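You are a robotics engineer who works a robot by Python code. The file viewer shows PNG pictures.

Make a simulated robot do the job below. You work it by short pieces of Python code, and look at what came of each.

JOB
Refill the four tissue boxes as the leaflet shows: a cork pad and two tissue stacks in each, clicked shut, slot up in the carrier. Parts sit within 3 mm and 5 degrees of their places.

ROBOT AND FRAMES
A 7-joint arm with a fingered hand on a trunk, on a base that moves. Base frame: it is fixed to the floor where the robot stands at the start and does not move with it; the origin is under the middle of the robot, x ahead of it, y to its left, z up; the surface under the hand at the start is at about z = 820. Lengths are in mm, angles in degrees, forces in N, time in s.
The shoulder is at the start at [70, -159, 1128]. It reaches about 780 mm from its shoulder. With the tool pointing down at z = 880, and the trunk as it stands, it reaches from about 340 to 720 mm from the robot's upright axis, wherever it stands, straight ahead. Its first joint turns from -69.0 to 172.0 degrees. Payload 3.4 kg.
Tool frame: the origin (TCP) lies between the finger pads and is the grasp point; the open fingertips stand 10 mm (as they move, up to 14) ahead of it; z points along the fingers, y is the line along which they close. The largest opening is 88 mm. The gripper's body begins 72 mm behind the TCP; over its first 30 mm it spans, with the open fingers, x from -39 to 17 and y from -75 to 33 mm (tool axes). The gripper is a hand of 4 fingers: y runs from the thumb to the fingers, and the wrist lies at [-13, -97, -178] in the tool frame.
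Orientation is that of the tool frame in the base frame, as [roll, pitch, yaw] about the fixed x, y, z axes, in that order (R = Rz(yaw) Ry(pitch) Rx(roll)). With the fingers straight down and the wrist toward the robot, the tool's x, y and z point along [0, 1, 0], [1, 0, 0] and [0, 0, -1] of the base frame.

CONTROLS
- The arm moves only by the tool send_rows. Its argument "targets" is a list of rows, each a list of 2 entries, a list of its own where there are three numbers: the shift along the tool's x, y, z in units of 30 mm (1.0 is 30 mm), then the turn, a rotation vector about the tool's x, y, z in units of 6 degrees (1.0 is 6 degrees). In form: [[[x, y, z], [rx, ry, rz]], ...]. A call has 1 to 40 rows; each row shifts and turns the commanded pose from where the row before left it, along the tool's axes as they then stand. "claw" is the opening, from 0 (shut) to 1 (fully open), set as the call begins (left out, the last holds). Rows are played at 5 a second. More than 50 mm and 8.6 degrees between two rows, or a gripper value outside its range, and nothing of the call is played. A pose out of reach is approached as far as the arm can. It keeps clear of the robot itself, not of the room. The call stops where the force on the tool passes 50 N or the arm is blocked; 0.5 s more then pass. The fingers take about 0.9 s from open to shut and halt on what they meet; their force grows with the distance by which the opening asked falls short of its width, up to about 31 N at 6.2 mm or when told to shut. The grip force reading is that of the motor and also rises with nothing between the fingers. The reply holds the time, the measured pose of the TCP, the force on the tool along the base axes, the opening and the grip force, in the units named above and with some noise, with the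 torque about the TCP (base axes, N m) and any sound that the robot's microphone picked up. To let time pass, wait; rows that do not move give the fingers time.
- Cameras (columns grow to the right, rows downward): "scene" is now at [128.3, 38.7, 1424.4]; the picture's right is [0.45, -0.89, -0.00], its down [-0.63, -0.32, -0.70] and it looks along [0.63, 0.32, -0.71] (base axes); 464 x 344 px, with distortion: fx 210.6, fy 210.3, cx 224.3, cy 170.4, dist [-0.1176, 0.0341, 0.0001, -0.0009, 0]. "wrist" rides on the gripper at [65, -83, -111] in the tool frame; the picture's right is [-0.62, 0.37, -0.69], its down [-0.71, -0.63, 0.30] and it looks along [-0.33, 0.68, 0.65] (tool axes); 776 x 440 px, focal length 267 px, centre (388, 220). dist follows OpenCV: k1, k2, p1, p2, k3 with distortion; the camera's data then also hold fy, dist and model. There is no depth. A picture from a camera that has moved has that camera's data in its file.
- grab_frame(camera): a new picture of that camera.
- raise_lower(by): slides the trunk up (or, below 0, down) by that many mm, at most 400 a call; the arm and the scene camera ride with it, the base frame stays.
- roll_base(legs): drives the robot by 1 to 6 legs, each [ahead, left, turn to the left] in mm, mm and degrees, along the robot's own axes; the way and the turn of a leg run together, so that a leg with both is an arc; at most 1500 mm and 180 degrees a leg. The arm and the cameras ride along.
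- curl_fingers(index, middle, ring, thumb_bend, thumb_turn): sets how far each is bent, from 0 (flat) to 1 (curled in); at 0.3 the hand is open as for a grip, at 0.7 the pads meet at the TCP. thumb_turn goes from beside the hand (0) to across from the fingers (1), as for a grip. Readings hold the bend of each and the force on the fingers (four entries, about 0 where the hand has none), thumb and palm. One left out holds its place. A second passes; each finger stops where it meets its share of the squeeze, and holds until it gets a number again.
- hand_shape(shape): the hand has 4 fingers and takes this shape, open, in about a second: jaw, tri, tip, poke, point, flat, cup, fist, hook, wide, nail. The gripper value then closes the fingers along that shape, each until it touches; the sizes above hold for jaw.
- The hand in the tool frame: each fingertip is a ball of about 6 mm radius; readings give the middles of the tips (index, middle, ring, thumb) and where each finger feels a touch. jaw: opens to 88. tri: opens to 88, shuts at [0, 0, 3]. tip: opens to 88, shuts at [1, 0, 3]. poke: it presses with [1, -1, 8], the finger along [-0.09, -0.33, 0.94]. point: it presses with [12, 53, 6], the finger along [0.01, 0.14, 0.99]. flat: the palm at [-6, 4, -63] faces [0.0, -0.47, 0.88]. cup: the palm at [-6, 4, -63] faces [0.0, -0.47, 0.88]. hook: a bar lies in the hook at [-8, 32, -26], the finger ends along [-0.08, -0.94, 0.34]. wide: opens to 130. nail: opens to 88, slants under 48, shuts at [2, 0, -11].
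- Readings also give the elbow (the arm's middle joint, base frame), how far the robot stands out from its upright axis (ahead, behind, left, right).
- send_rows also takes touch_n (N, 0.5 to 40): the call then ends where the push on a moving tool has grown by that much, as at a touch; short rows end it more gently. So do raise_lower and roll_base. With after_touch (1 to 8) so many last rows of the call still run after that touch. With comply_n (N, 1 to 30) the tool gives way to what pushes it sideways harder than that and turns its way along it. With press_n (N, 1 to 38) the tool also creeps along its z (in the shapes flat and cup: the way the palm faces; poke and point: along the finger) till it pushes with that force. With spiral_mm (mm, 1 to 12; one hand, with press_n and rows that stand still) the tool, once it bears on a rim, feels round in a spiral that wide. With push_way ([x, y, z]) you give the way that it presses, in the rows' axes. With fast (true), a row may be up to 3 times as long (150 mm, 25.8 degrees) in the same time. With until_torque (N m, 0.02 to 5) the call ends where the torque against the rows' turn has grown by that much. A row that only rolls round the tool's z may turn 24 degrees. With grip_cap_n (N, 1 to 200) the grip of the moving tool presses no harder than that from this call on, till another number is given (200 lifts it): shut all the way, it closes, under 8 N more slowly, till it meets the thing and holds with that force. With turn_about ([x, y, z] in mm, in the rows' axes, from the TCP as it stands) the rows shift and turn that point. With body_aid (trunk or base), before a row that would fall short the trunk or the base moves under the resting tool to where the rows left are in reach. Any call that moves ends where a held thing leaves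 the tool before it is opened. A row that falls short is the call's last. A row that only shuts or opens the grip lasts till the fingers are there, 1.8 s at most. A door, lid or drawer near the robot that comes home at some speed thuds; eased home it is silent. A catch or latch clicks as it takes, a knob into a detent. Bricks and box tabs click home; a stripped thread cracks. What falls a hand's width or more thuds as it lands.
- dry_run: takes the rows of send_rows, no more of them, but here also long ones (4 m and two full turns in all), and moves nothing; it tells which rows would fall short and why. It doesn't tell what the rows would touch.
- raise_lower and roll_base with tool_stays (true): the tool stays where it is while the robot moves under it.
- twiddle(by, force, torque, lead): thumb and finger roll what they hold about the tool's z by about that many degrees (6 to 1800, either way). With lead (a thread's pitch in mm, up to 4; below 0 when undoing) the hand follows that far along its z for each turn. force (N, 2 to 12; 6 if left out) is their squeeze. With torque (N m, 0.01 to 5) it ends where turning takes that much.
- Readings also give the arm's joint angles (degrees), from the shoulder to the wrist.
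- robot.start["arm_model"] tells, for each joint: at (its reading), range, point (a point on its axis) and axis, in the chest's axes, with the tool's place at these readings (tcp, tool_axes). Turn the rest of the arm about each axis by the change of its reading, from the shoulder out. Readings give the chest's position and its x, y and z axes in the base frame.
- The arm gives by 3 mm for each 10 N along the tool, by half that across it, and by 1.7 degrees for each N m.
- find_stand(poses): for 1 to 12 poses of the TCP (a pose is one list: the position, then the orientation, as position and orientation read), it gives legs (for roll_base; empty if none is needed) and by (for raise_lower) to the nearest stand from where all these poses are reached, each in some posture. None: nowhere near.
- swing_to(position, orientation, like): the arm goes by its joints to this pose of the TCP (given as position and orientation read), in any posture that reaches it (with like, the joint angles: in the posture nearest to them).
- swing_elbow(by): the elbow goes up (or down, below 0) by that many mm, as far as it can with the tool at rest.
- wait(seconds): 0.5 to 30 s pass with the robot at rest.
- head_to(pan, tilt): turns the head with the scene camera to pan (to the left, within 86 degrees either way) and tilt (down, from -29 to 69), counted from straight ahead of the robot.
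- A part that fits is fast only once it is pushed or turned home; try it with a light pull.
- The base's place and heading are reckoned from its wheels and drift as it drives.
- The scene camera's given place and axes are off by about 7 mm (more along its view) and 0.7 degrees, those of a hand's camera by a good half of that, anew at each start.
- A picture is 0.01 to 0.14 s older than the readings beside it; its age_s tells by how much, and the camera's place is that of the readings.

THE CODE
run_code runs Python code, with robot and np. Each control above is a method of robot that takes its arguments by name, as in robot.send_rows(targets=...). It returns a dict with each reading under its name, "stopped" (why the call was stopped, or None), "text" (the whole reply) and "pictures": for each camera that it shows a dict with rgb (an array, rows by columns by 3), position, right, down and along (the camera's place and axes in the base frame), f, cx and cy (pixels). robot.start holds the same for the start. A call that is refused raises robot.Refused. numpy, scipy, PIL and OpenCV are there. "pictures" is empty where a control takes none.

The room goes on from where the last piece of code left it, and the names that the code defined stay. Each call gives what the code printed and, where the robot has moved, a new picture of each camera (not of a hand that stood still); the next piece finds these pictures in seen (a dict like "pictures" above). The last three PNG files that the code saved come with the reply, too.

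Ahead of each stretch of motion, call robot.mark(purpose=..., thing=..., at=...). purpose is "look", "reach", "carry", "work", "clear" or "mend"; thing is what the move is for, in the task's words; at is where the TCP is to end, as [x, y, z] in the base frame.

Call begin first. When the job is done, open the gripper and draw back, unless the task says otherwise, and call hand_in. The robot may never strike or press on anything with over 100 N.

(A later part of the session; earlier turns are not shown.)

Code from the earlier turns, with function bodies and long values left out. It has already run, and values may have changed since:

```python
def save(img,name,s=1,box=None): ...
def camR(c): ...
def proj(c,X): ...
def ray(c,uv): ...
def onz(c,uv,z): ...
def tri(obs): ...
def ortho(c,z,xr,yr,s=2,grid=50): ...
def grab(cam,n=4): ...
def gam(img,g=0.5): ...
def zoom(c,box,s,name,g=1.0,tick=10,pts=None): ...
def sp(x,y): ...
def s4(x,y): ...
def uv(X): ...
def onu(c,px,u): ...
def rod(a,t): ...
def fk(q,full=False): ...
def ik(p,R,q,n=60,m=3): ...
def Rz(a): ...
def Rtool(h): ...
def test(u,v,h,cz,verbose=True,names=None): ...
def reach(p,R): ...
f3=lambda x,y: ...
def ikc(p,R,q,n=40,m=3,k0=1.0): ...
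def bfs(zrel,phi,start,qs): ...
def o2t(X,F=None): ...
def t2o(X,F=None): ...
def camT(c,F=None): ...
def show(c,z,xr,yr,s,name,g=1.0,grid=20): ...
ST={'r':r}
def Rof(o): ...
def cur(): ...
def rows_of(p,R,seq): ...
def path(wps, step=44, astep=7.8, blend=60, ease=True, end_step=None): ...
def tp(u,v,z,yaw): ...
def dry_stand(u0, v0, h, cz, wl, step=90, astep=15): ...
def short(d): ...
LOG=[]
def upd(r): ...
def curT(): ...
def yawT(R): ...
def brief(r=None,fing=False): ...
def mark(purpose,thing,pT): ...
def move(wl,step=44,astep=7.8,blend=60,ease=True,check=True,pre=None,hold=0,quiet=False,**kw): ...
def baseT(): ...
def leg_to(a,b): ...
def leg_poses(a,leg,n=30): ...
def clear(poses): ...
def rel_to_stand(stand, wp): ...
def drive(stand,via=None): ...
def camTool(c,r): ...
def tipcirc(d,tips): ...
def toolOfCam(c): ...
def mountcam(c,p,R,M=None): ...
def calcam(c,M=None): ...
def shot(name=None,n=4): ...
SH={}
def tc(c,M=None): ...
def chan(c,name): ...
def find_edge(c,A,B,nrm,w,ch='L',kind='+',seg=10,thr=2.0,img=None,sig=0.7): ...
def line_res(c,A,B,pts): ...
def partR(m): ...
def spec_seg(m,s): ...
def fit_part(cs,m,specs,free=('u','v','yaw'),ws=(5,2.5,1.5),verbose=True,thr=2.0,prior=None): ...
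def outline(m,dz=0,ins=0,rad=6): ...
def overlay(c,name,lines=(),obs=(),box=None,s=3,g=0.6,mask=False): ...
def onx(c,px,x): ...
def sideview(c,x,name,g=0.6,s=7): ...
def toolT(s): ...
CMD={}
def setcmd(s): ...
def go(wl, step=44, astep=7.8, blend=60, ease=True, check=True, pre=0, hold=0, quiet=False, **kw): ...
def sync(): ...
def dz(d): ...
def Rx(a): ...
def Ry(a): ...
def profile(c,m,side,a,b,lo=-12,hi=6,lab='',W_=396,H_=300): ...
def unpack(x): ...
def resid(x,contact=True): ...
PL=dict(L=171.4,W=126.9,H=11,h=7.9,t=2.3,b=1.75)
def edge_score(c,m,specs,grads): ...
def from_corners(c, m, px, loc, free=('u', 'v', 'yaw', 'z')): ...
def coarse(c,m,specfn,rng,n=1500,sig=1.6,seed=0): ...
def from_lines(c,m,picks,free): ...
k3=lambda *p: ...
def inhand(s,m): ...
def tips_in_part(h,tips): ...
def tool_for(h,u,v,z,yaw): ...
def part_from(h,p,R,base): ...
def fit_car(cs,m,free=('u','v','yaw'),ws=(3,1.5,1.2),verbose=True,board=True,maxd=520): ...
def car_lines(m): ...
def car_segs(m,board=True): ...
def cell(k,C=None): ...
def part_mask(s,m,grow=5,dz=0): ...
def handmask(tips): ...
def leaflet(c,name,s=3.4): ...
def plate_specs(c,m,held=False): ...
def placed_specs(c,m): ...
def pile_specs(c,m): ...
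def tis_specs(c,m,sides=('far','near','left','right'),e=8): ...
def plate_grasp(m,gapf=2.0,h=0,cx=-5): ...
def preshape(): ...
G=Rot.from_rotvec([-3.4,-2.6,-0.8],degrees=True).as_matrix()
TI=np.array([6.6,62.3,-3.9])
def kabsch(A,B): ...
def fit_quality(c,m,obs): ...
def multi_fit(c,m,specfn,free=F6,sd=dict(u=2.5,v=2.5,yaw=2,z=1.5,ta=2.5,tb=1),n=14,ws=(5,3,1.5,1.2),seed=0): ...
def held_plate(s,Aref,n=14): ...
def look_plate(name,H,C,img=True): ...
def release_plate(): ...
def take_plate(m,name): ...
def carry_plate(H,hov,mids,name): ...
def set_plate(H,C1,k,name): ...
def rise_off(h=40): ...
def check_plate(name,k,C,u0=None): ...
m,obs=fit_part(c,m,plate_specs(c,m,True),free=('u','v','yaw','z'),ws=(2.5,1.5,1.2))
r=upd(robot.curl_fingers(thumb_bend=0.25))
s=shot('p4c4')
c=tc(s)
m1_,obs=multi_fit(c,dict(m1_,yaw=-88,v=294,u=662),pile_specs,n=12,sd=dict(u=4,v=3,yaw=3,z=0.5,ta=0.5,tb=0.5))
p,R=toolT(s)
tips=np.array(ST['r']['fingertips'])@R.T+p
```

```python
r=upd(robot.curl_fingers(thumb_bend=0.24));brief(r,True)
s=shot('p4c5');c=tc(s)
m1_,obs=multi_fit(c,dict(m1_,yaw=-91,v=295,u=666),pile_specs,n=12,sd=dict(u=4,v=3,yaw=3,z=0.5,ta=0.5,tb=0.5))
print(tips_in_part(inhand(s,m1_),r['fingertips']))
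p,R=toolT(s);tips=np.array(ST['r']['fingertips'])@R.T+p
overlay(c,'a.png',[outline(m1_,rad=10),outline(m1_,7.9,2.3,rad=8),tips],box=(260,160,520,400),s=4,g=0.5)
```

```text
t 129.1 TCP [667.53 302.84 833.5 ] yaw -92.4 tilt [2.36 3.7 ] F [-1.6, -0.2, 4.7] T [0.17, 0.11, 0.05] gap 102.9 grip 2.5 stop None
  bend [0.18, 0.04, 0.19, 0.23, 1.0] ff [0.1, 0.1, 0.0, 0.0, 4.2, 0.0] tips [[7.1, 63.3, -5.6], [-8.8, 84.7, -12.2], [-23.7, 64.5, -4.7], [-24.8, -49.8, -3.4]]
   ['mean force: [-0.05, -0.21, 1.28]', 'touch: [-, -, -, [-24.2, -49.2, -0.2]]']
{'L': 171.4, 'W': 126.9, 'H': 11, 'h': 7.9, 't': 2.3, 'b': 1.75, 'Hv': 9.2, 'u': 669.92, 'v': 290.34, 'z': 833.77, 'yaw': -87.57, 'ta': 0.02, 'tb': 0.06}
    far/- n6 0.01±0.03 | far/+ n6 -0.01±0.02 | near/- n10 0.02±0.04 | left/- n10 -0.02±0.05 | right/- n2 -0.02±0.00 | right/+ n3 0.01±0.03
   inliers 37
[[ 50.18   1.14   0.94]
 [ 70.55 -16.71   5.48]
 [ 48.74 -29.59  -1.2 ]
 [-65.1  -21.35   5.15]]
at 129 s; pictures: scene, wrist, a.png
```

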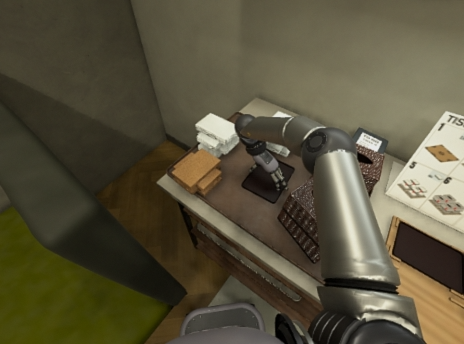

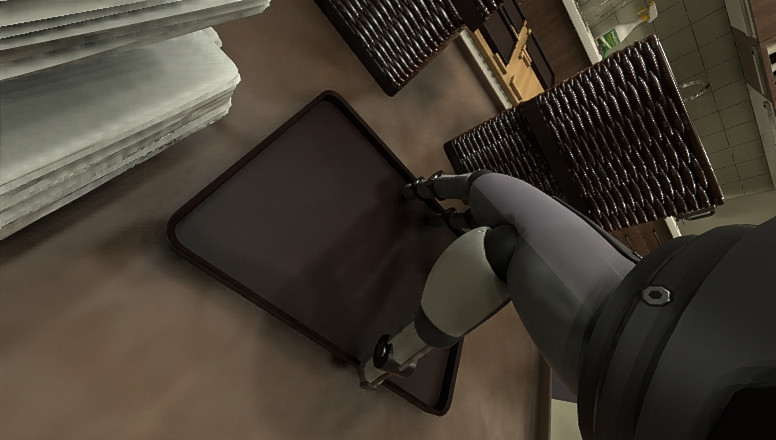

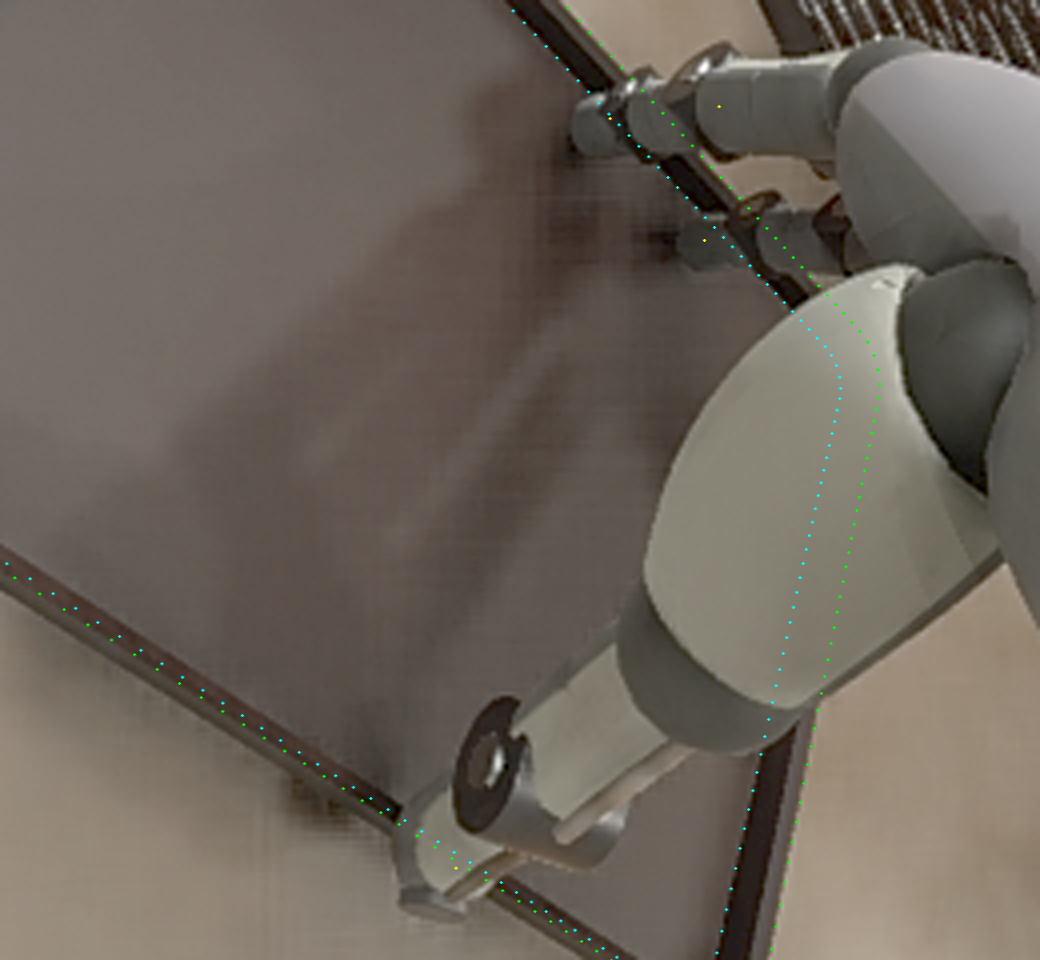

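```python
for r in LOG[:22]:
    if 'bend' in r: print(r['time'],r['shape'],r['finger_gap'],r['bend'],r['finger forces'],r['fingertips'],r['position'][2],r['wrist_force'])
print(G,TI)
print(robot.start['text'][:1500])
```

```text
5.0 wide 124.8 [0.15, 0.16, 0.13, 0.0, 1.0] [0.0, 0.0, 0.1, 0.0, 0.0, 0.0] [[4.5, 68.5, -9.3], [-8.3, 69.3, -9.7], [-23.5, 69.6, -13.0], [-0.3, -70.5, -12.0]] 1147.9 [-0.2, 0.3, 0.7]
6.5 wide 130.2 [0.13, 0.15, 0.12, 0.0, 1.0] [0.0, 0.0, 0.0, 0.0, 0.1, 0.1] [[4.5, 69.7, -12.0], [-8.5, 71.1, -11.2], [-22.7, 71.5, -14.7], [0.0, -71.3, -13.2]] 1147.9 [-0.2, -0.1, 0.1]
10.0 wide 130.2 [0.13, 0.15, 0.12, 0.0, 1.0] [0.0, 0.0, 0.1, 0.0, 0.0, 0.0] [[4.5, 69.7, -12.0], [-8.5, 71.1, -11.2], [-22.7, 71.5, -14.7], [0.0, -71.3, -13.2]] 1041.3 [0.5, -0.5, -0.2]
13.2 wide 130.2 [0.13, 0.15, 0.12, 0.0, 1.0] [0.0, 0.0, 0.1, 0.1, 0.0, 0.0] [[4.5, 69.7, -12.0], [-8.5, 71.1, -11.2], [-22.7, 71.5, -14.7], [0.0, -71.3, -13.2]] 1042.3 [1.0, 0.0, -0.1]
13.7 wide 130.2 [0.13, 0.15, 0.12, 0.0, 1.0] [0.0, 0.0, 0.0, 0.0, 0.1, 0.1] [[4.5, 69.7, -12.0], [-8.5, 71.1, -11.2], [-22.7, 71.5, -14.7], [0.0, -71.3, -13.2]] 1042.1 [-0.6, -0.5, -0.2]
14.2 wide 130.2 [0.13, 0.15, 0.12, 0.0, 1.0] [0.0, 0.0, 0.0, 0.0, 0.1, 0.0] [[4.5, 69.7, -12.0], [-8.5, 71.1, -11.2], [-22.7, 71.5, -14.7], [0.0, -71.3, -13.2]] 1042.1 [-0.3, 0.7, 0.3]
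14.7 wide 130.2 [0.13, 0.15, 0.12, 0.0, 1.0] [0.0, 0.1, 0.1, 0.0, 0.1, 0.0] [[4.5, 69.7, -12.0], [-8.5, 71.1, -11.2], [-22.7, 71.5, -14.7], [0.0, -71.3, -13.2]] 1042.1 [-0.3, -0.6, -0.2]
16.4 wide 93.4 [0.3, 0.28, 0.27, 0.38, 0.97] [0.0, 0.0, 0.1, 0.0, 0.0, 0.0] [[5.2, 50.6, 1.2], [-9.1, 52.8, 1.8], [-23.3, 54.6, -1.1], [-0.2, -51.4, 0.8]] 904.6 [0.6, -0.4, -0.2]
17.6 wide 82.4 [0.3, 0.3, 0.3, 0.35, 0.97] [0.0, 0.0, 0.0, 0.1, 0.0, 0.0] [[5.3, 49.7, 1.8], [-8.9, 49.7, 2.9], [-22.8, 50.5, -0.5], [-0.4, -49.8, 0.3]] 876.1 [-0.5, -0.3, -0.5]
19.5 wide 82.5 [0.3, 0.3, 0.3, 0.35, 0.97] [0.1, 0.9, 0.0, 0.0, 0.1, 0.0] [[5.3, 49.7, 1.8], [-8.9, 49.7, 2.9], [-22.8, 50.5, -0.5], [-0.4, -49.8, 0.3]] 868.8 [0.5, -0.3, 1.7]
21.4 wide 106.6 [0.27, 0.27, 0.23, 0.06, 1.0] [2.7, 3.1, 0.1, 0.1, 6.3, 0.1] [[5.2, 55.1, -0.9], [-9.5, 55.2, -0.6], [-23.0, 59.2, -5.4], [0.8, -55.5, -1.8]] 865.5 [0.7, 0.0, 1.6]
23.2 wide 105.3 [0.24, 0.24, 0.23, 0.01, 1.0] [0.0, 0.1, 0.0, 0.1, 0.0, 0.0] [[4.7, 58.8, -3.5], [-9.4, 58.9, -1.2], [-23.0, 59.2, -5.4], [0.0, -59.3, -2.9]] 882.9 [-0.3, 0.0, -0.2]
24.7 fingers 83.0 [0.19, 0.2, 0.19, 0.33, 1.0] [0.0, 0.1, 0.0, 0.0, 0.0, 0.0] [[6.8, 62.4, -3.6], [-9.3, 64.1, 1.2], [-24.1, 63.3, -4.8], [-2.0, -34.5, 2.3]] 882.8 [0.7, 0.1, 0.4]
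25.6 fingers 89.2 [0.19, 0.03, 0.19, 0.33, 1.0] [0.0, 0.0, 0.0, 0.0, 0.1, 0.0] [[6.8, 62.4, -3.6], [-8.7, 84.4, -12.3], [-24.1, 63.3, -4.8], [-3.2, -41.0, 3.2]] 882.8 [-0.2, -0.2, 0.1]
27.1 fingers 89.1 [0.19, 0.03, 0.18, 0.33, 1.0] [0.0, 0.0, 3.4, 0.1, 0.0, 0.0] [[6.8, 62.4, -3.6], [-8.7, 84.4, -12.3], [-25.0, 64.3, -6.6], [-3.2, -41.0, 3.2]] 869.6 [1.5, -0.4, 3.4]
28.7 fingers 92.2 [0.2, 0.03, 0.19, 0.33, 1.0] [3.6, 0.0, 0.5, 0.0, 5.4, 0.0] [[7.0, 63.1, -6.4], [-8.7, 84.4, -12.3], [-24.2, 64.9, -4.9], [-6.7, -43.6, 2.3]] 864.2 [-1.1, 0.1, 4.9]
30.2 fingers 96.1 [0.18, 0.03, 0.19, 0.33, 1.0] [3.1, 0.0, 0.4, 0.0, 3.0, 0.0] [[8.1, 62.9, -3.7], [-8.7, 84.4, -12.3], [-24.8, 63.1, -5.2], [-15.8, -45.5, -0.9]] 863.4 [0.1, -0.5, 1.8]
31.9 fingers 97.9 [0.18, 0.03, 0.18, 0.33, 1.0] [2.3, 0.0, 5.3, 0.0, 5.9, 0.0] [[14.2, 62.0, -4.1], [-8.7, 84.4, -12.3], [-24.3, 64.0, -3.4], [-18.4, -45.3, -1.0]] 861.4 [0.0, 0.4, 10.0]
32.9 fingers 97.0 [0.2, 0.03, 0.2, 0.33, 1.0] [8.4, 0.0, 7.6, 0.1, 12.0, 0.1] [[4.7, 62.4, -3.7], [-8.7, 84.4, -12.3], [-22.0, 62.2, -4.2], [-18.6, -47.8, -2.1]] 861.0 [1.4, -1.3, 8.6]
34.8 fingers 97.8 [0.17, 0.03, 0.17, 0.14, 1.0] [5.5, 0.0, 1.5, 0.0, 7.1, 0.1] [[7.0, 63.9, -5.3], [-8.7, 84.4, -12.3], [-25.9, 66.1, -6.7], [-23.2, -45.2, -2.1]] 872.4 [-0.8, -0.4, -1.7]
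35.8 fingers 97.8 [0.18, 0.03, 0.17, 0.14, 1.0] [5.6, 0.0, 1.4, 0.0, 7.0, 0.0] [[7.0, 63.9, -5.3], [-8.7, 84.4, -12.3], [-25.9, 66.1, -6.7], [-23.2, -45.2, -2.1]] 872.3 [-0.5, 0.3, -0.8]
37.6 fingers 97.8 [0.18, 0.03, 0.17, 0.13, 1.0] [5.5, 0.0, 1.4, 0.0, 7.0, 0.0] [[7.0, 63.9, -5.3], [-8.7, 84.4, -12.3], [-25.9, 66.1, -6.7], [-22.6, -44.9, -2.8]] 925.5 [0.2, -0.2, 0.3]
[[ 1.    0.02 -0.04]
 [-0.01  1.    0.06]
 [ 0.05 -0.06  1.  ]] [ 6.6 62.3 -3.9]
time: 0.0
position: [436.7, 137.5, 1147.7]
orientation: [180.0, -0.2, 90.0]
wrist_force: [0.1, 0.5, 0.0]
ft_torque: [-0.02, -0.02, -0.01]
finger_gap: 87.4
finger_force: 0.0
shape: jaw
bend: [0.3, 0.3, 0.3, 0.3, 0.97]
finger forces: [0.1, 0.0, 0.0, 0.0, 0.0, 0.0]
fingertips: [[5.4, 48.5, 1.8], [-9.6, 50.3, 3.2], [-22.7, 50.2, 0.2], [-1.0, -50.5, 0.9]]
joint angles: [143.2, 4.4, 72.6, 92.0, 106.1, 73.9, -97.1]
elbow: [246.7, -150.5, 1344.3]
trunk travel left (down, up): [-750.0, 90.0]
robot x, y, heading: [-1.0, 4.3, 0.2]
stands out: [501.0, 225.0, 221.0, 222.0]
chest position: [0.7, -0.3, 1127.1]
chest axes: [[1.0, 0.0, -0.0005], [0.0, 1.0, 0.0003], [0.0005, -0.0003, 1.0]]
head pan, tilt: [26.8, 45.2]
at 129 s; pictures: none, as the robot has not moved
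```

```python
setcmd(SH['p4c5'])
mark('mend','box base plate',CMD['p']+[0,0,12])
r=go([dz(12)],step=12)
r=preshape();brief(r,True)
s=shot('p4f');c=tc(s);setcmd(s)
m,obs=multi_fit(c,dict(m1_,ta=0,tb=0),pile_specs,n=10,sd=dict(u=3,v=3,yaw=2,z=0.5,ta=0.5,tb=0.5))
print(tips_in_part(inhand(s,m),r['fingertips']))
p,R=toolT(s);tips=np.array(ST['r']['fingertips'])@R.T+p
overlay(c,'a.png',[outline(m,rad=10),outline(m,7.9,2.3,rad=8),tips],s=3,g=0.5)
print(plate_grasp(m,gapf=2.0,h=0.3,cx=-3)[0],CMD['p'])
```

```text
t 130.4 TCP [668.61 302.23 845.2 ] yaw -92.5 tilt [2.35 3.39] F [0.1, 0.4, -0.7] T [-0.02, 0.05, 0.03] gap 100.7 grip 0.0 stop None
  bend [0.2, 0.04, 0.19, 0.35, 1.0] ff [0.1, 0.0, 0.1, 0.0, 0.0, 0.1] tips [[7.4, 62.0, -3.8], [-8.8, 84.7, -12.2], [-23.7, 64.5, -4.7], [-24.4, -50.2, -4.1]]
   ["joints allow a turn about the tool's z of: [210.0, -310.0]"]
tips [[7.4, 62.0, -3.8], [-8.8, 84.7, -12.2], [-23.7, 64.5, -4.7], [0.3, -42.3, 2.6]]
t 131.3 TCP [668.51 302.26 845.2 ] yaw -92.5 tilt [2.35 3.39] F [0.1, -0.4, 1.2] T [-0.01, 0.02, -0.01] gap 89.5 grip 0.0 stop None
  bend [0.2, 0.04, 0.19, 0.33, 1.0] ff [0.0, 0.0, 0.1, 0.0, 0.1, 0.0] tips [[7.4, 62.0, -3.8], [-8.8, 84.7, -12.2], [-23.7, 64.5, -4.7], [0.3, -42.3, 2.6]]
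   ['mean force: [0.08, -0.02, -0.01]']
{'L': 171.4, 'W': 126.9, 'H': 11, 'h': 7.9, 't': 2.3, 'b': 1.75, 'Hv': 9.2, 'u': 667.15, 'v': 285.36, 'z': 835.19, 'yaw': -86.3, 'ta': 0.09, 'tb': -0.0}
    far/- n6 0.05±0.04 | far/+ n6 -0.04±0.03 | near/- n11 0.01±0.03 | left/- n10 0.02±0.06 | right/- n2 -0.02±0.00 | right/+ n2 0.02±0.02
   inliers 37
[[ 44.67   5.31   9.47]
 [ 65.94 -13.54  15.86]
 [ 43.87 -25.89   9.  ]
 [-59.98   9.45   9.06]]
[669.54 294.9  833.12] [670.58 303.5  844.31]
at 131 s; pictures: scene, wrist, a.png
```

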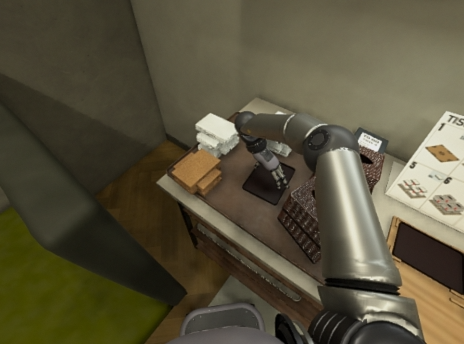

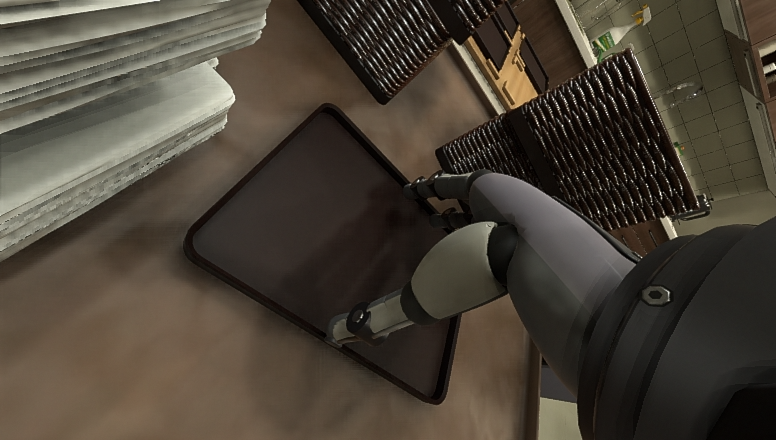

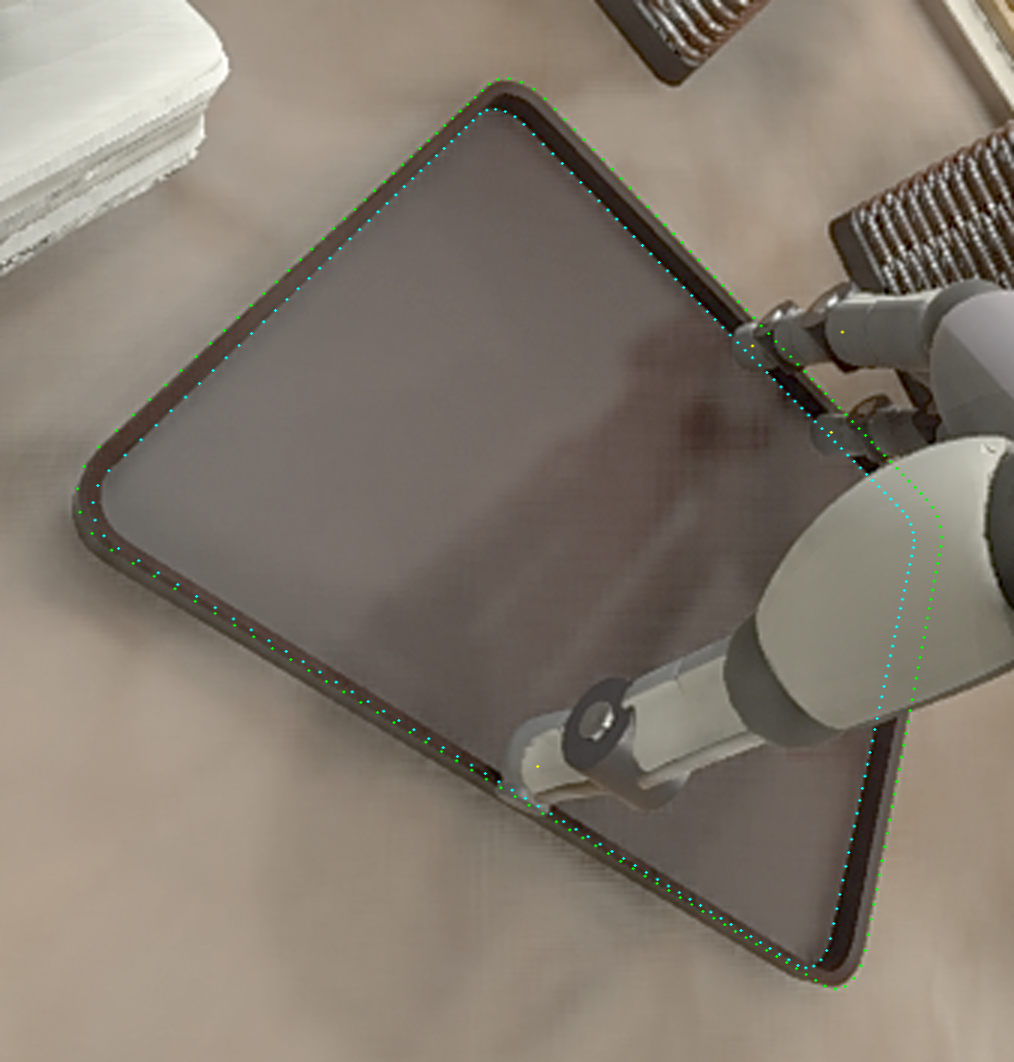

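```python
w=plate_grasp(m,gapf=2.5,h=0.6,cx=-3)
mark('reach','box base plate',w[0])
r=go([plate_grasp(m,gapf=2.5,h=9,cx=-3),w],step=6,blend=2,hold=1)
s=shot('p4g');c=tc(s)
m1_,obs=multi_fit(c,m,pile_specs,n=4,sd=dict(u=1,v=1,yaw=1,z=0.5,ta=0.5,tb=0.5))
print(tips_in_part(inhand(s,m1_),r['fingertips']),toolT(s)[0],w[0])
p,R=toolT(s);tips=np.array(ST['r']['fingertips'])@R.T+p
overlay(c,'a.png',[outline(m1_,rad=10),outline(m1_,7.9,2.3,rad=8),tips],box=(260,160,520,400),s=4,g=0.5)
```

```text
t 133.8 TCP [666.28 293.54 832.1 ] yaw -87.1 tilt [2.43 3.42] F [-0.2, 0.1, 0.0] T [0.01, -0.01, 0.02] gap 92.1 grip 0.0 stop None
  bend [0.2, 0.04, 0.19, 0.33, 1.0] ff [0.0, 0.0, 0.0, 0.1, 0.0, 0.1] tips [[7.4, 62.0, -3.8], [-8.8, 84.7, -12.2], [-23.7, 64.5, -4.7], [-1.1, -44.5, 1.9]]
   ["joints allow a turn about the tool's z of: [220.0, -310.0]"]
{'L': 171.4, 'W': 126.9, 'H': 11, 'h': 7.9, 't': 2.3, 'b': 1.75, 'Hv': 9.2, 'u': 666.97, 'v': 286.26, 'z': 833.69, 'yaw': -86.72, 'ta': 0.1, 'tb': 0.06}
    far/- n6 0.04±0.03 | far/+ n5 -0.06±0.02 | near/- n12 0.03±0.05 | left/- n10 -0.03±0.09 | right/- n3 -0.01±0.01 | right/+ n4 0.02±0.02
   inliers 40
[[ 52.66   7.77  -1.55]
 [ 75.68  -8.91   4.78]
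 [ 54.95 -23.35  -2.14]
 [-54.05   0.14  -1.28]] [667.33 295.81 831.72] [669.51 295.4  833.42]
at 134 s; pictures: scene, wrist, a.png
```

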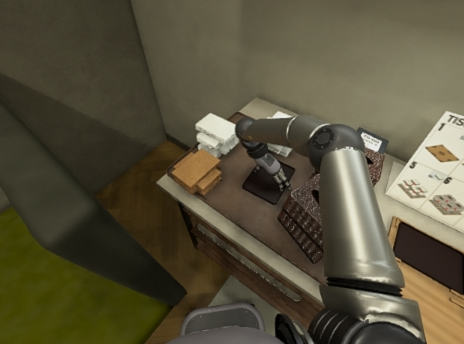

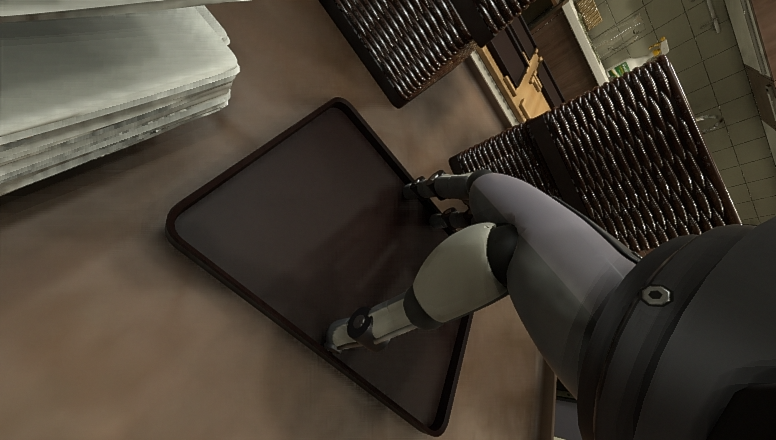

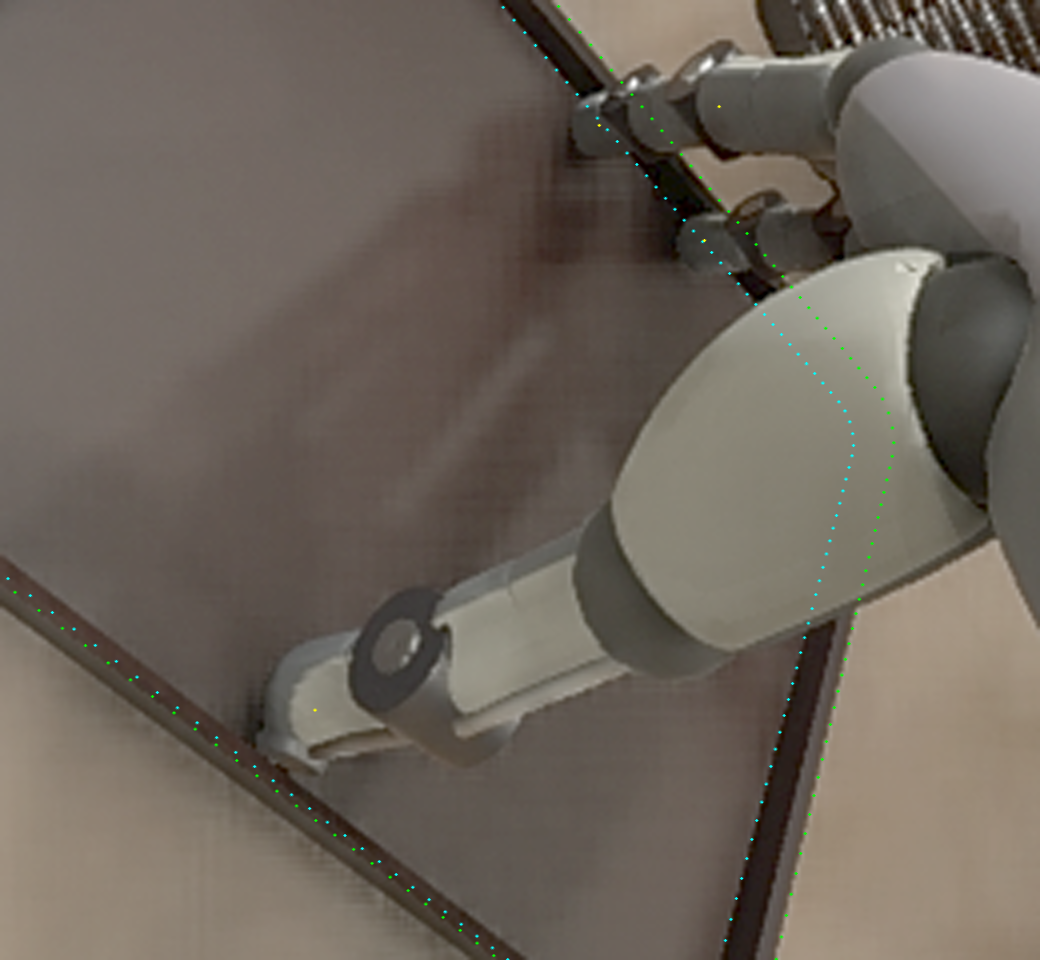

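```python
r=upd(robot.curl_fingers(thumb_bend=0.26));brief(r,True)
s=shot('p4h');c=tc(s)
m1_,obs=multi_fit(c,m1_,pile_specs,n=6,sd=dict(u=2,v=2,yaw=1,z=0.5,ta=0.5,tb=0.5))
A=tips_in_part(inhand(s,m1_),r['fingertips'])[[0,2,3]];print(A)
p,R=toolT(s);tips=np.array(ST['r']['fingertips'])@R.T+p
overlay(c,'b.png',[outline(m1_,rad=10),outline(m1_,7.9,2.3,rad=8),tips],box=(260,160,520,400),s=4,g=0.5)
if r['finger forces'][4]>2.5 and A[:,2].max()<0.8:
    setcmd(s)
    mark('carry','box base plate',CMD['p']+[0,0,24])
    r=go([dz(24)],step=7,hold=2)
    s=shot('p4d');setcmd(s)
    H,m_=held_plate(s,A,n=8)
```

```text
t 134.9 TCP [666.17 293.88 832.3 ] yaw -87.1 tilt [2.22 3.61] F [-0.7, 0.6, 1.0] T [0.1, 0.0, 0.02] gap 95.1 grip 6.2 stop None
  bend [0.2, 0.04, 0.2, 0.35, 0.96] ff [1.1, 0.0, 5.9, 0.0, 5.9, 0.0] tips [[6.3, 60.6, -3.1], [-8.8, 84.7, -12.2], [-23.8, 61.9, -4.5], [3.4, -48.9, 1.2]]
   ['mean force: [-0.06, 0.21, 0.74]', 'touch: [[2.3, 66.8, 0.5], -, [-23.2, 67.0, -4.5], [5.9, -54.7, 5.6]]']
{'L': 171.4, 'W': 126.9, 'H': 11, 'h': 7.9, 't': 2.3, 'b': 1.75, 'Hv': 9.2, 'u': 668.01, 'v': 289.55, 'z': 833.9, 'yaw': -86.7, 'ta': 0.1, 'tb': -0.12}
    far/- n6 0.02±0.02 | far/+ n6 -0.04±0.02 | near/- n11 -0.01±0.05 | left/- n10 -0.03±0.07 | right/- n4 -0.00±0.01 | right/+ n4 0.02±0.01
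   inliers 41
[[ 54.11   5.37  -2.33]
 [ 55.23 -24.77  -2.31]
 [-55.47   3.33  -0.01]]
t 136.4 TCP [666.86 293.38 856.5 ] yaw -87.1 tilt [2.22 3.61] F [-0.5, 0.3, -0.8] T [-0.01, -0.02, 0.02] gap 94.7 grip 6.1 stop None
  bend [0.19, 0.04, 0.19, 0.35, 0.96] ff [0.1, 0.0, 5.7, 0.1, 5.5, 0.0] tips [[4.8, 61.1, -3.5], [-8.8, 84.7, -12.2], [-23.9, 63.1, -5.8], [3.1, -48.1, 2.5]]
   ['mean force: [0.51, -0.02, -0.37]', 'touch: [-, -, [-22.6, 68.6, -5.1], [7.3, -54.6, 8.2]]', "joints allow a turn about the tool's z of: [220.0, -310.0]"]
{'L': 171.4, 'W': 126.9, 'H': 11, 'h': 7.9, 't': 2.3, 'b': 1.75, 'Hv': 9.2, 'u': 669.18, 'v': 288.27, 'z': 858.07, 'yaw': -86.91, 'ta': -1.28, 'tb': -0.25}
    far/- n6 0.01±0.02 | far/+ n6 -0.03±0.01 | near/- n12 0.01±0.05 | left/- n10 -0.04±0.08 | right/- n4 -0.01±0.04 | right/+ n4 0.01±0.02
   inliers 42
[ 0.93  7.55 -2.22]  [ 53.55   3.74  -1.92  55.54 -25.05  -1.67 -55.82   2.53  -0.96]
at 136 s; pictures: scene, wrist, b.png, a.png
```

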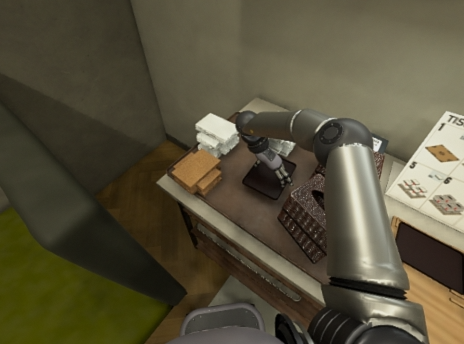

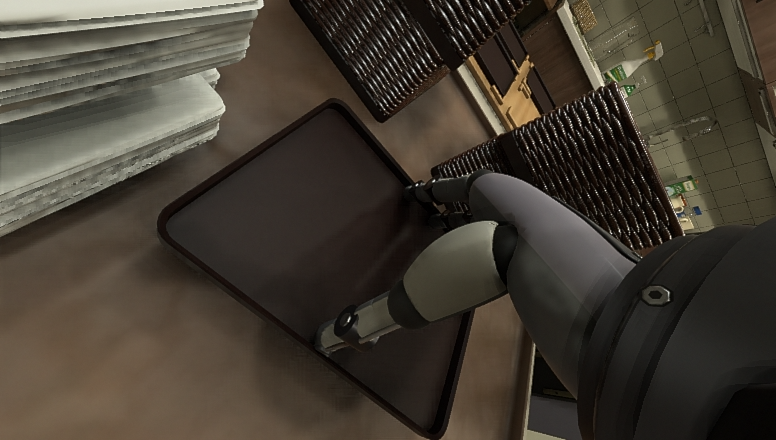

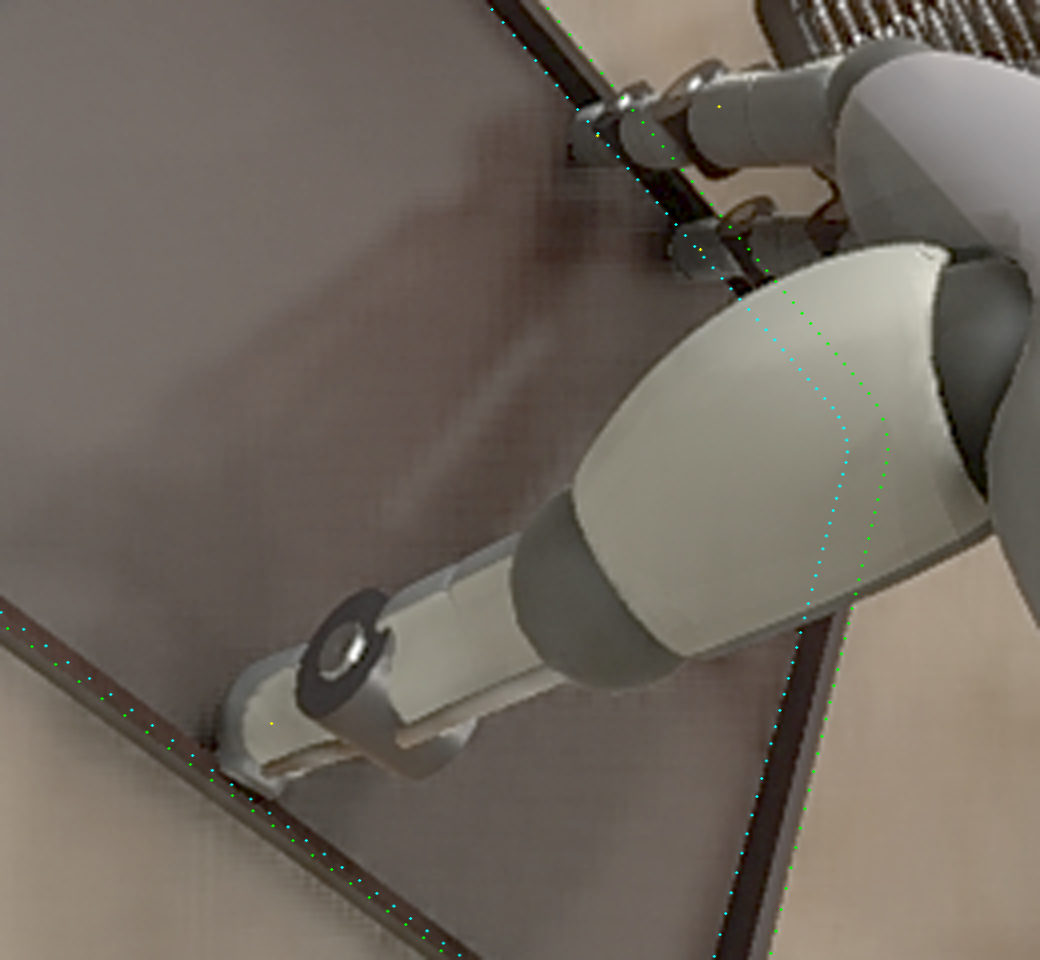

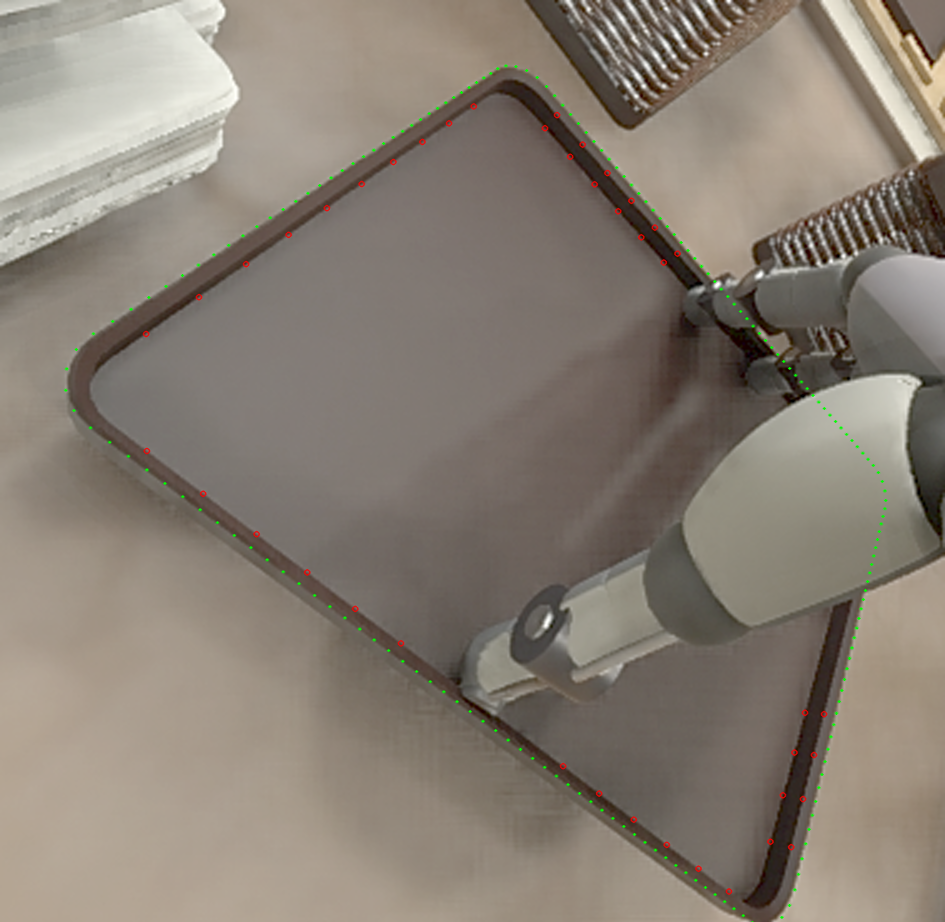

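```python
A=tips_in_part(H,np.array(ST['r']['fingertips'])[[0,2,3]])
r=upd(robot.curl_fingers(index=0.17));brief(r,True)
s=shot('p4d2');setcmd(s)
H,m_=held_plate(s,A,n=8)
```

```text
t 137.3 TCP [666.86 293.38 856.5 ] yaw -87.2 tilt [2.33 3.51] F [0.3, -0.5, -1.2] T [-0.02, 0.02, -0.02] gap 95.5 grip 7.6 stop None
  bend [0.23, 0.04, 0.19, 0.35, 1.0] ff [4.5, 0.0, 3.4, 0.0, 8.0, 0.0] tips [[8.0, 58.3, -2.1], [-8.8, 84.7, -12.2], [-24.8, 62.9, -5.6], [-10.1, -51.0, -1.2]]
   ['mean force: [0.06, -0.01, -0.3]', 'touch: [[11.5, 63.8, 0.9], -, [-21.8, 68.7, -2.4], [-8.2, -57.4, 2.9]]']
{'L': 171.4, 'W': 126.9, 'H': 11, 'h': 7.9, 't': 2.3, 'b': 1.75, 'Hv': 9.2, 'u': 663.95, 'v': 290.56, 'z': 858.18, 'yaw': -79.34, 'ta': -2.73, 'tb': 1.81}
    far/- n6 0.00±0.03 | far/+ n6 0.00±0.01 | near/- n12 -0.01±0.06 | left/- n10 -0.02±0.06 | right/- n4 -0.02±0.01 | right/+ n4 0.02±0.03
   inliers 42
[-4.21  4.95 -2.4 ]  [ 54.48   5.07  -0.99  54.72 -28.24  -0.82 -56.25   1.66   0.19]
at 137 s; pictures: scene, wrist, a.png
```

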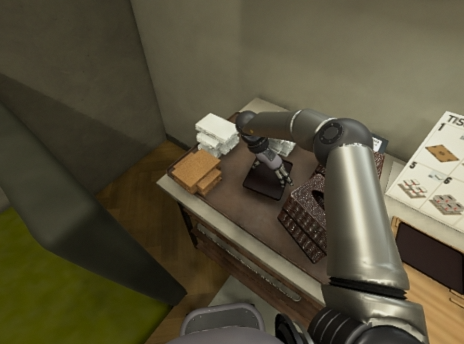

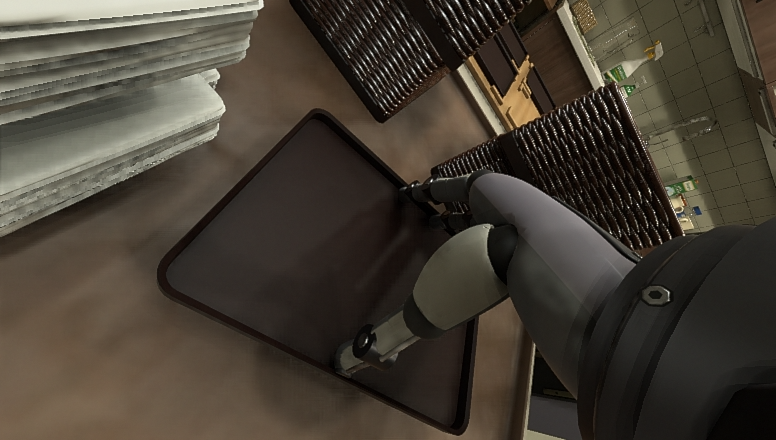

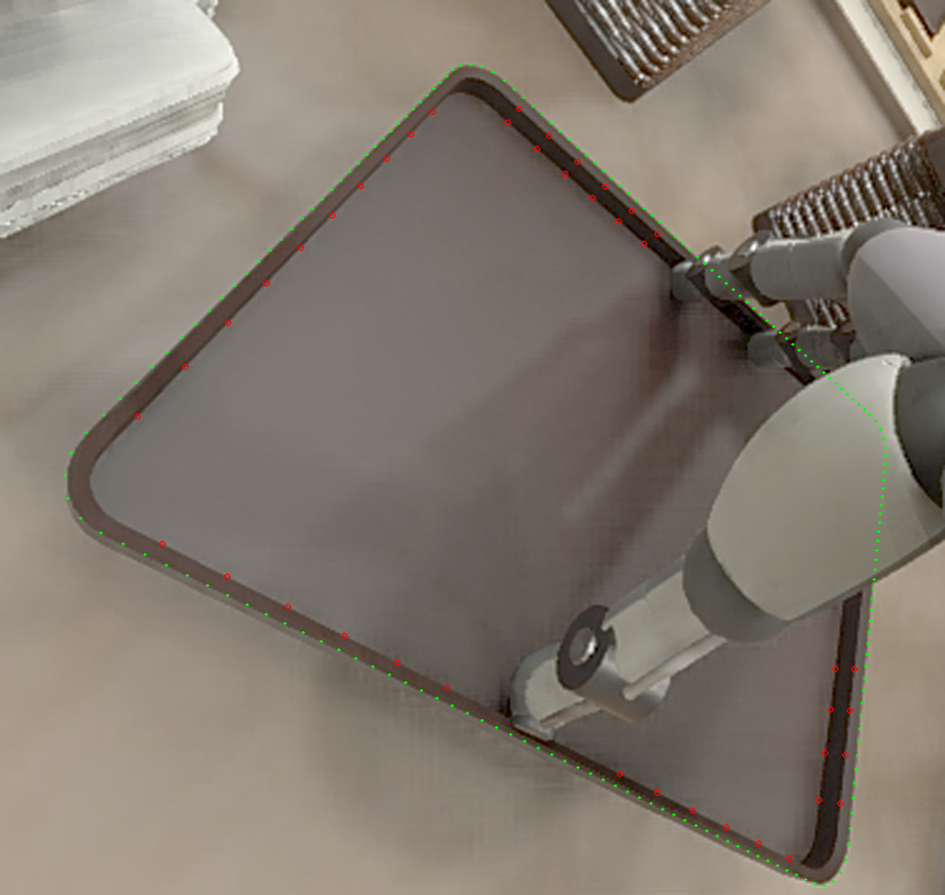

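```python
H,C1=carry_plate(H,(570,-218),[(660,300,950,-78),(652,315,1012,-40)],'q4a')
```

```text
[ 549.83  275.13 1010.19] 36.74613727606765
t 138.7 TCP [665.9  302.57 928.6 ] yaw -85.5 tilt [4.5  2.74] F [0.1, 0.2, 0.3] T [-0.01, 0.04, 0.02] gap 101.1 grip 0.1 stop stopped in row 5: the held thing left the tool; the commanded pose is now the measured one
  bend [0.17, 0.04, 0.19, 0.34, 1.0] ff [0.0, 0.1, 0.0, 0.0, 0.0, 0.1] tips [[7.0, 64.6, -6.0], [-8.8, 84.7, -12.2], [-23.7, 63.1, -5.2], [-28.8, -45.1, -5.1]]
   ["joints allow a turn about the tool's z of: [220.0, -310.0]", 'stopped in row 5: the held thing left the tool; the commanded pose is now the measured one']
Traceback (most recent call last):
  File "code89", line 1, in <module>
    H,C1=carry_plate(H,(570,-218),[(660,300,950,-78),(652,315,1012,-40)],'q4a')
         ~~~~~~~~~~~^^^^^^^^^^^^^^^^^^^^^^^^^^^^^^^^^^^^^^^^^^^^^^^^^^^^^^^^^^^
  File "code67", line 7, in carry_plate
    assert r['finger forces'][4]>2.5
           ^^^^^^^^^^^^^^^^^^^^^^^^^
AssertionError
at 139 s; pictures: scene, wrist
```

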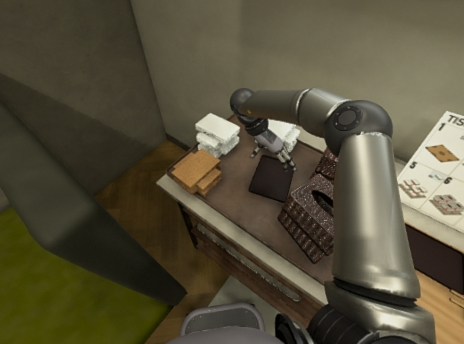

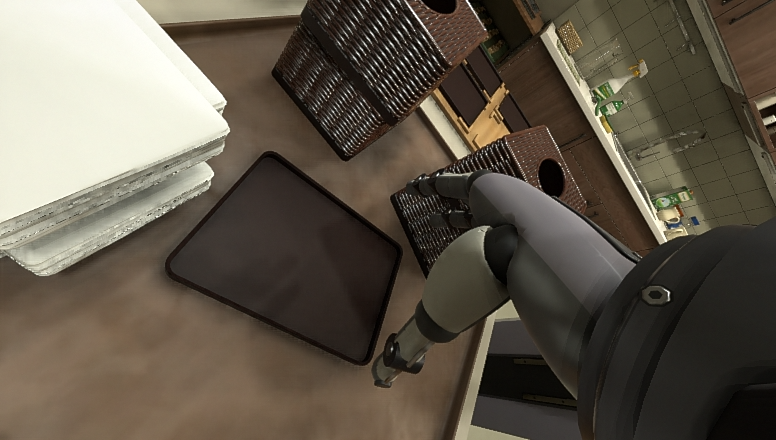

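```python
s=shot('p4i');c=tc(s);setcmd(s);print(CMD['p'],yawT(CMD['R']))
px=np.array([[165,267],[270,150],[403,247],[368,366]])
m0=from_corners(c,dict(PL,u=665,v=290,z=834,yaw=-80),px,[(-60.5,82.7,0),(60.5,82.7,0),(60.5,-82.7,0),(-60.5,-82.7,0)],free=('u','v','yaw'));print(m0)
m,obs=multi_fit(c,dict(m0,ta=0,tb=0),pile_specs,n=6,sd=dict(u=2,v=2,yaw=1,z=0.5,ta=0.5,tb=0.5))
overlay(c,'a.png',[outline(m,rad=10)],obs,box=(0,0,776,440),s=2,g=0.6)
show(c,823,(500,900),(50,480),2.5,'b.png',0.6,20)
for r in LOG:
    if r['time'] in(21.4,): print(r['text'])
```

```text
[665.01 305.1  927.77] -85.45972793891215
{'L': 171.4, 'W': 126.9, 'H': 11, 'h': 7.9, 't': 2.3, 'b': 1.75, 'Hv': 9.2, 'u': 678.232366287721, 'v': 279.444479700079, 'z': 834, 'yaw': -75.64158560807155}
{'L': 171.4, 'W': 126.9, 'H': 11, 'h': 7.9, 't': 2.3, 'b': 1.75, 'Hv': 9.2, 'u': 678.64, 'v': 279.53, 'z': 834.47, 'yaw': -75.65, 'ta': -0.01, 'tb': -0.06}
    far/- n15 0.06±0.05 | far/+ n14 -0.08±0.09 | near/- n15 0.01±0.07 | left/- n10 0.01±0.03 | right/- n9 -0.10±0.07 | right/+ n8 0.06±0.09
   inliers 71
time: 21.4
position: [566.9, 467.1, 865.5]
orientation: [178.9, 0.3, 103.7]
wrist_force: [0.7, 0.0, 1.6]
mean force: [0.13, 0.06, 3.0]
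ft_torque: [0.0, -0.09, 0.01]
finger_gap: 106.6
finger_force: 0.0
shape: wide
bend: [0.27, 0.27, 0.23, 0.06, 1.0]
finger forces: [2.7, 3.1, 0.1, 0.1, 6.3, 0.1]
fingertips: [[5.2, 55.1, -0.9], [-9.5, 55.2, -0.6], [-23.0, 59.2, -5.4], [0.8, -55.5, -1.8]]
touch: [[2.8, 60.1, 1.5], [-9.1, 60.2, 0.6], -, [2.6, -62.4, 2.5]]
joint angles: [119.8, 32.9, 32.4, 101.8, 67.5, 60.6, -59.9]
elbow: [508.3, 210.9, 1228.4]
joints allow a turn about the tool's z of: [130.0, -190.0]
trunk travel left (down, up): [-750.0, 90.0]
robot x, y, heading: [107.0, 108.1, 59.4]
stands out: [596.0, 251.0, 266.0, 375.0]
chest position: [106.9, 106.2, 1127.8]
chest axes: [[0.5069, 0.862, -0.0006], [-0.862, 0.5069, 0.0011], [0.0013, -0.0001, 1.0]]
head pan, tilt: [-8.0, 52.0]
at 139 s; pictures: a.png, b.png
```

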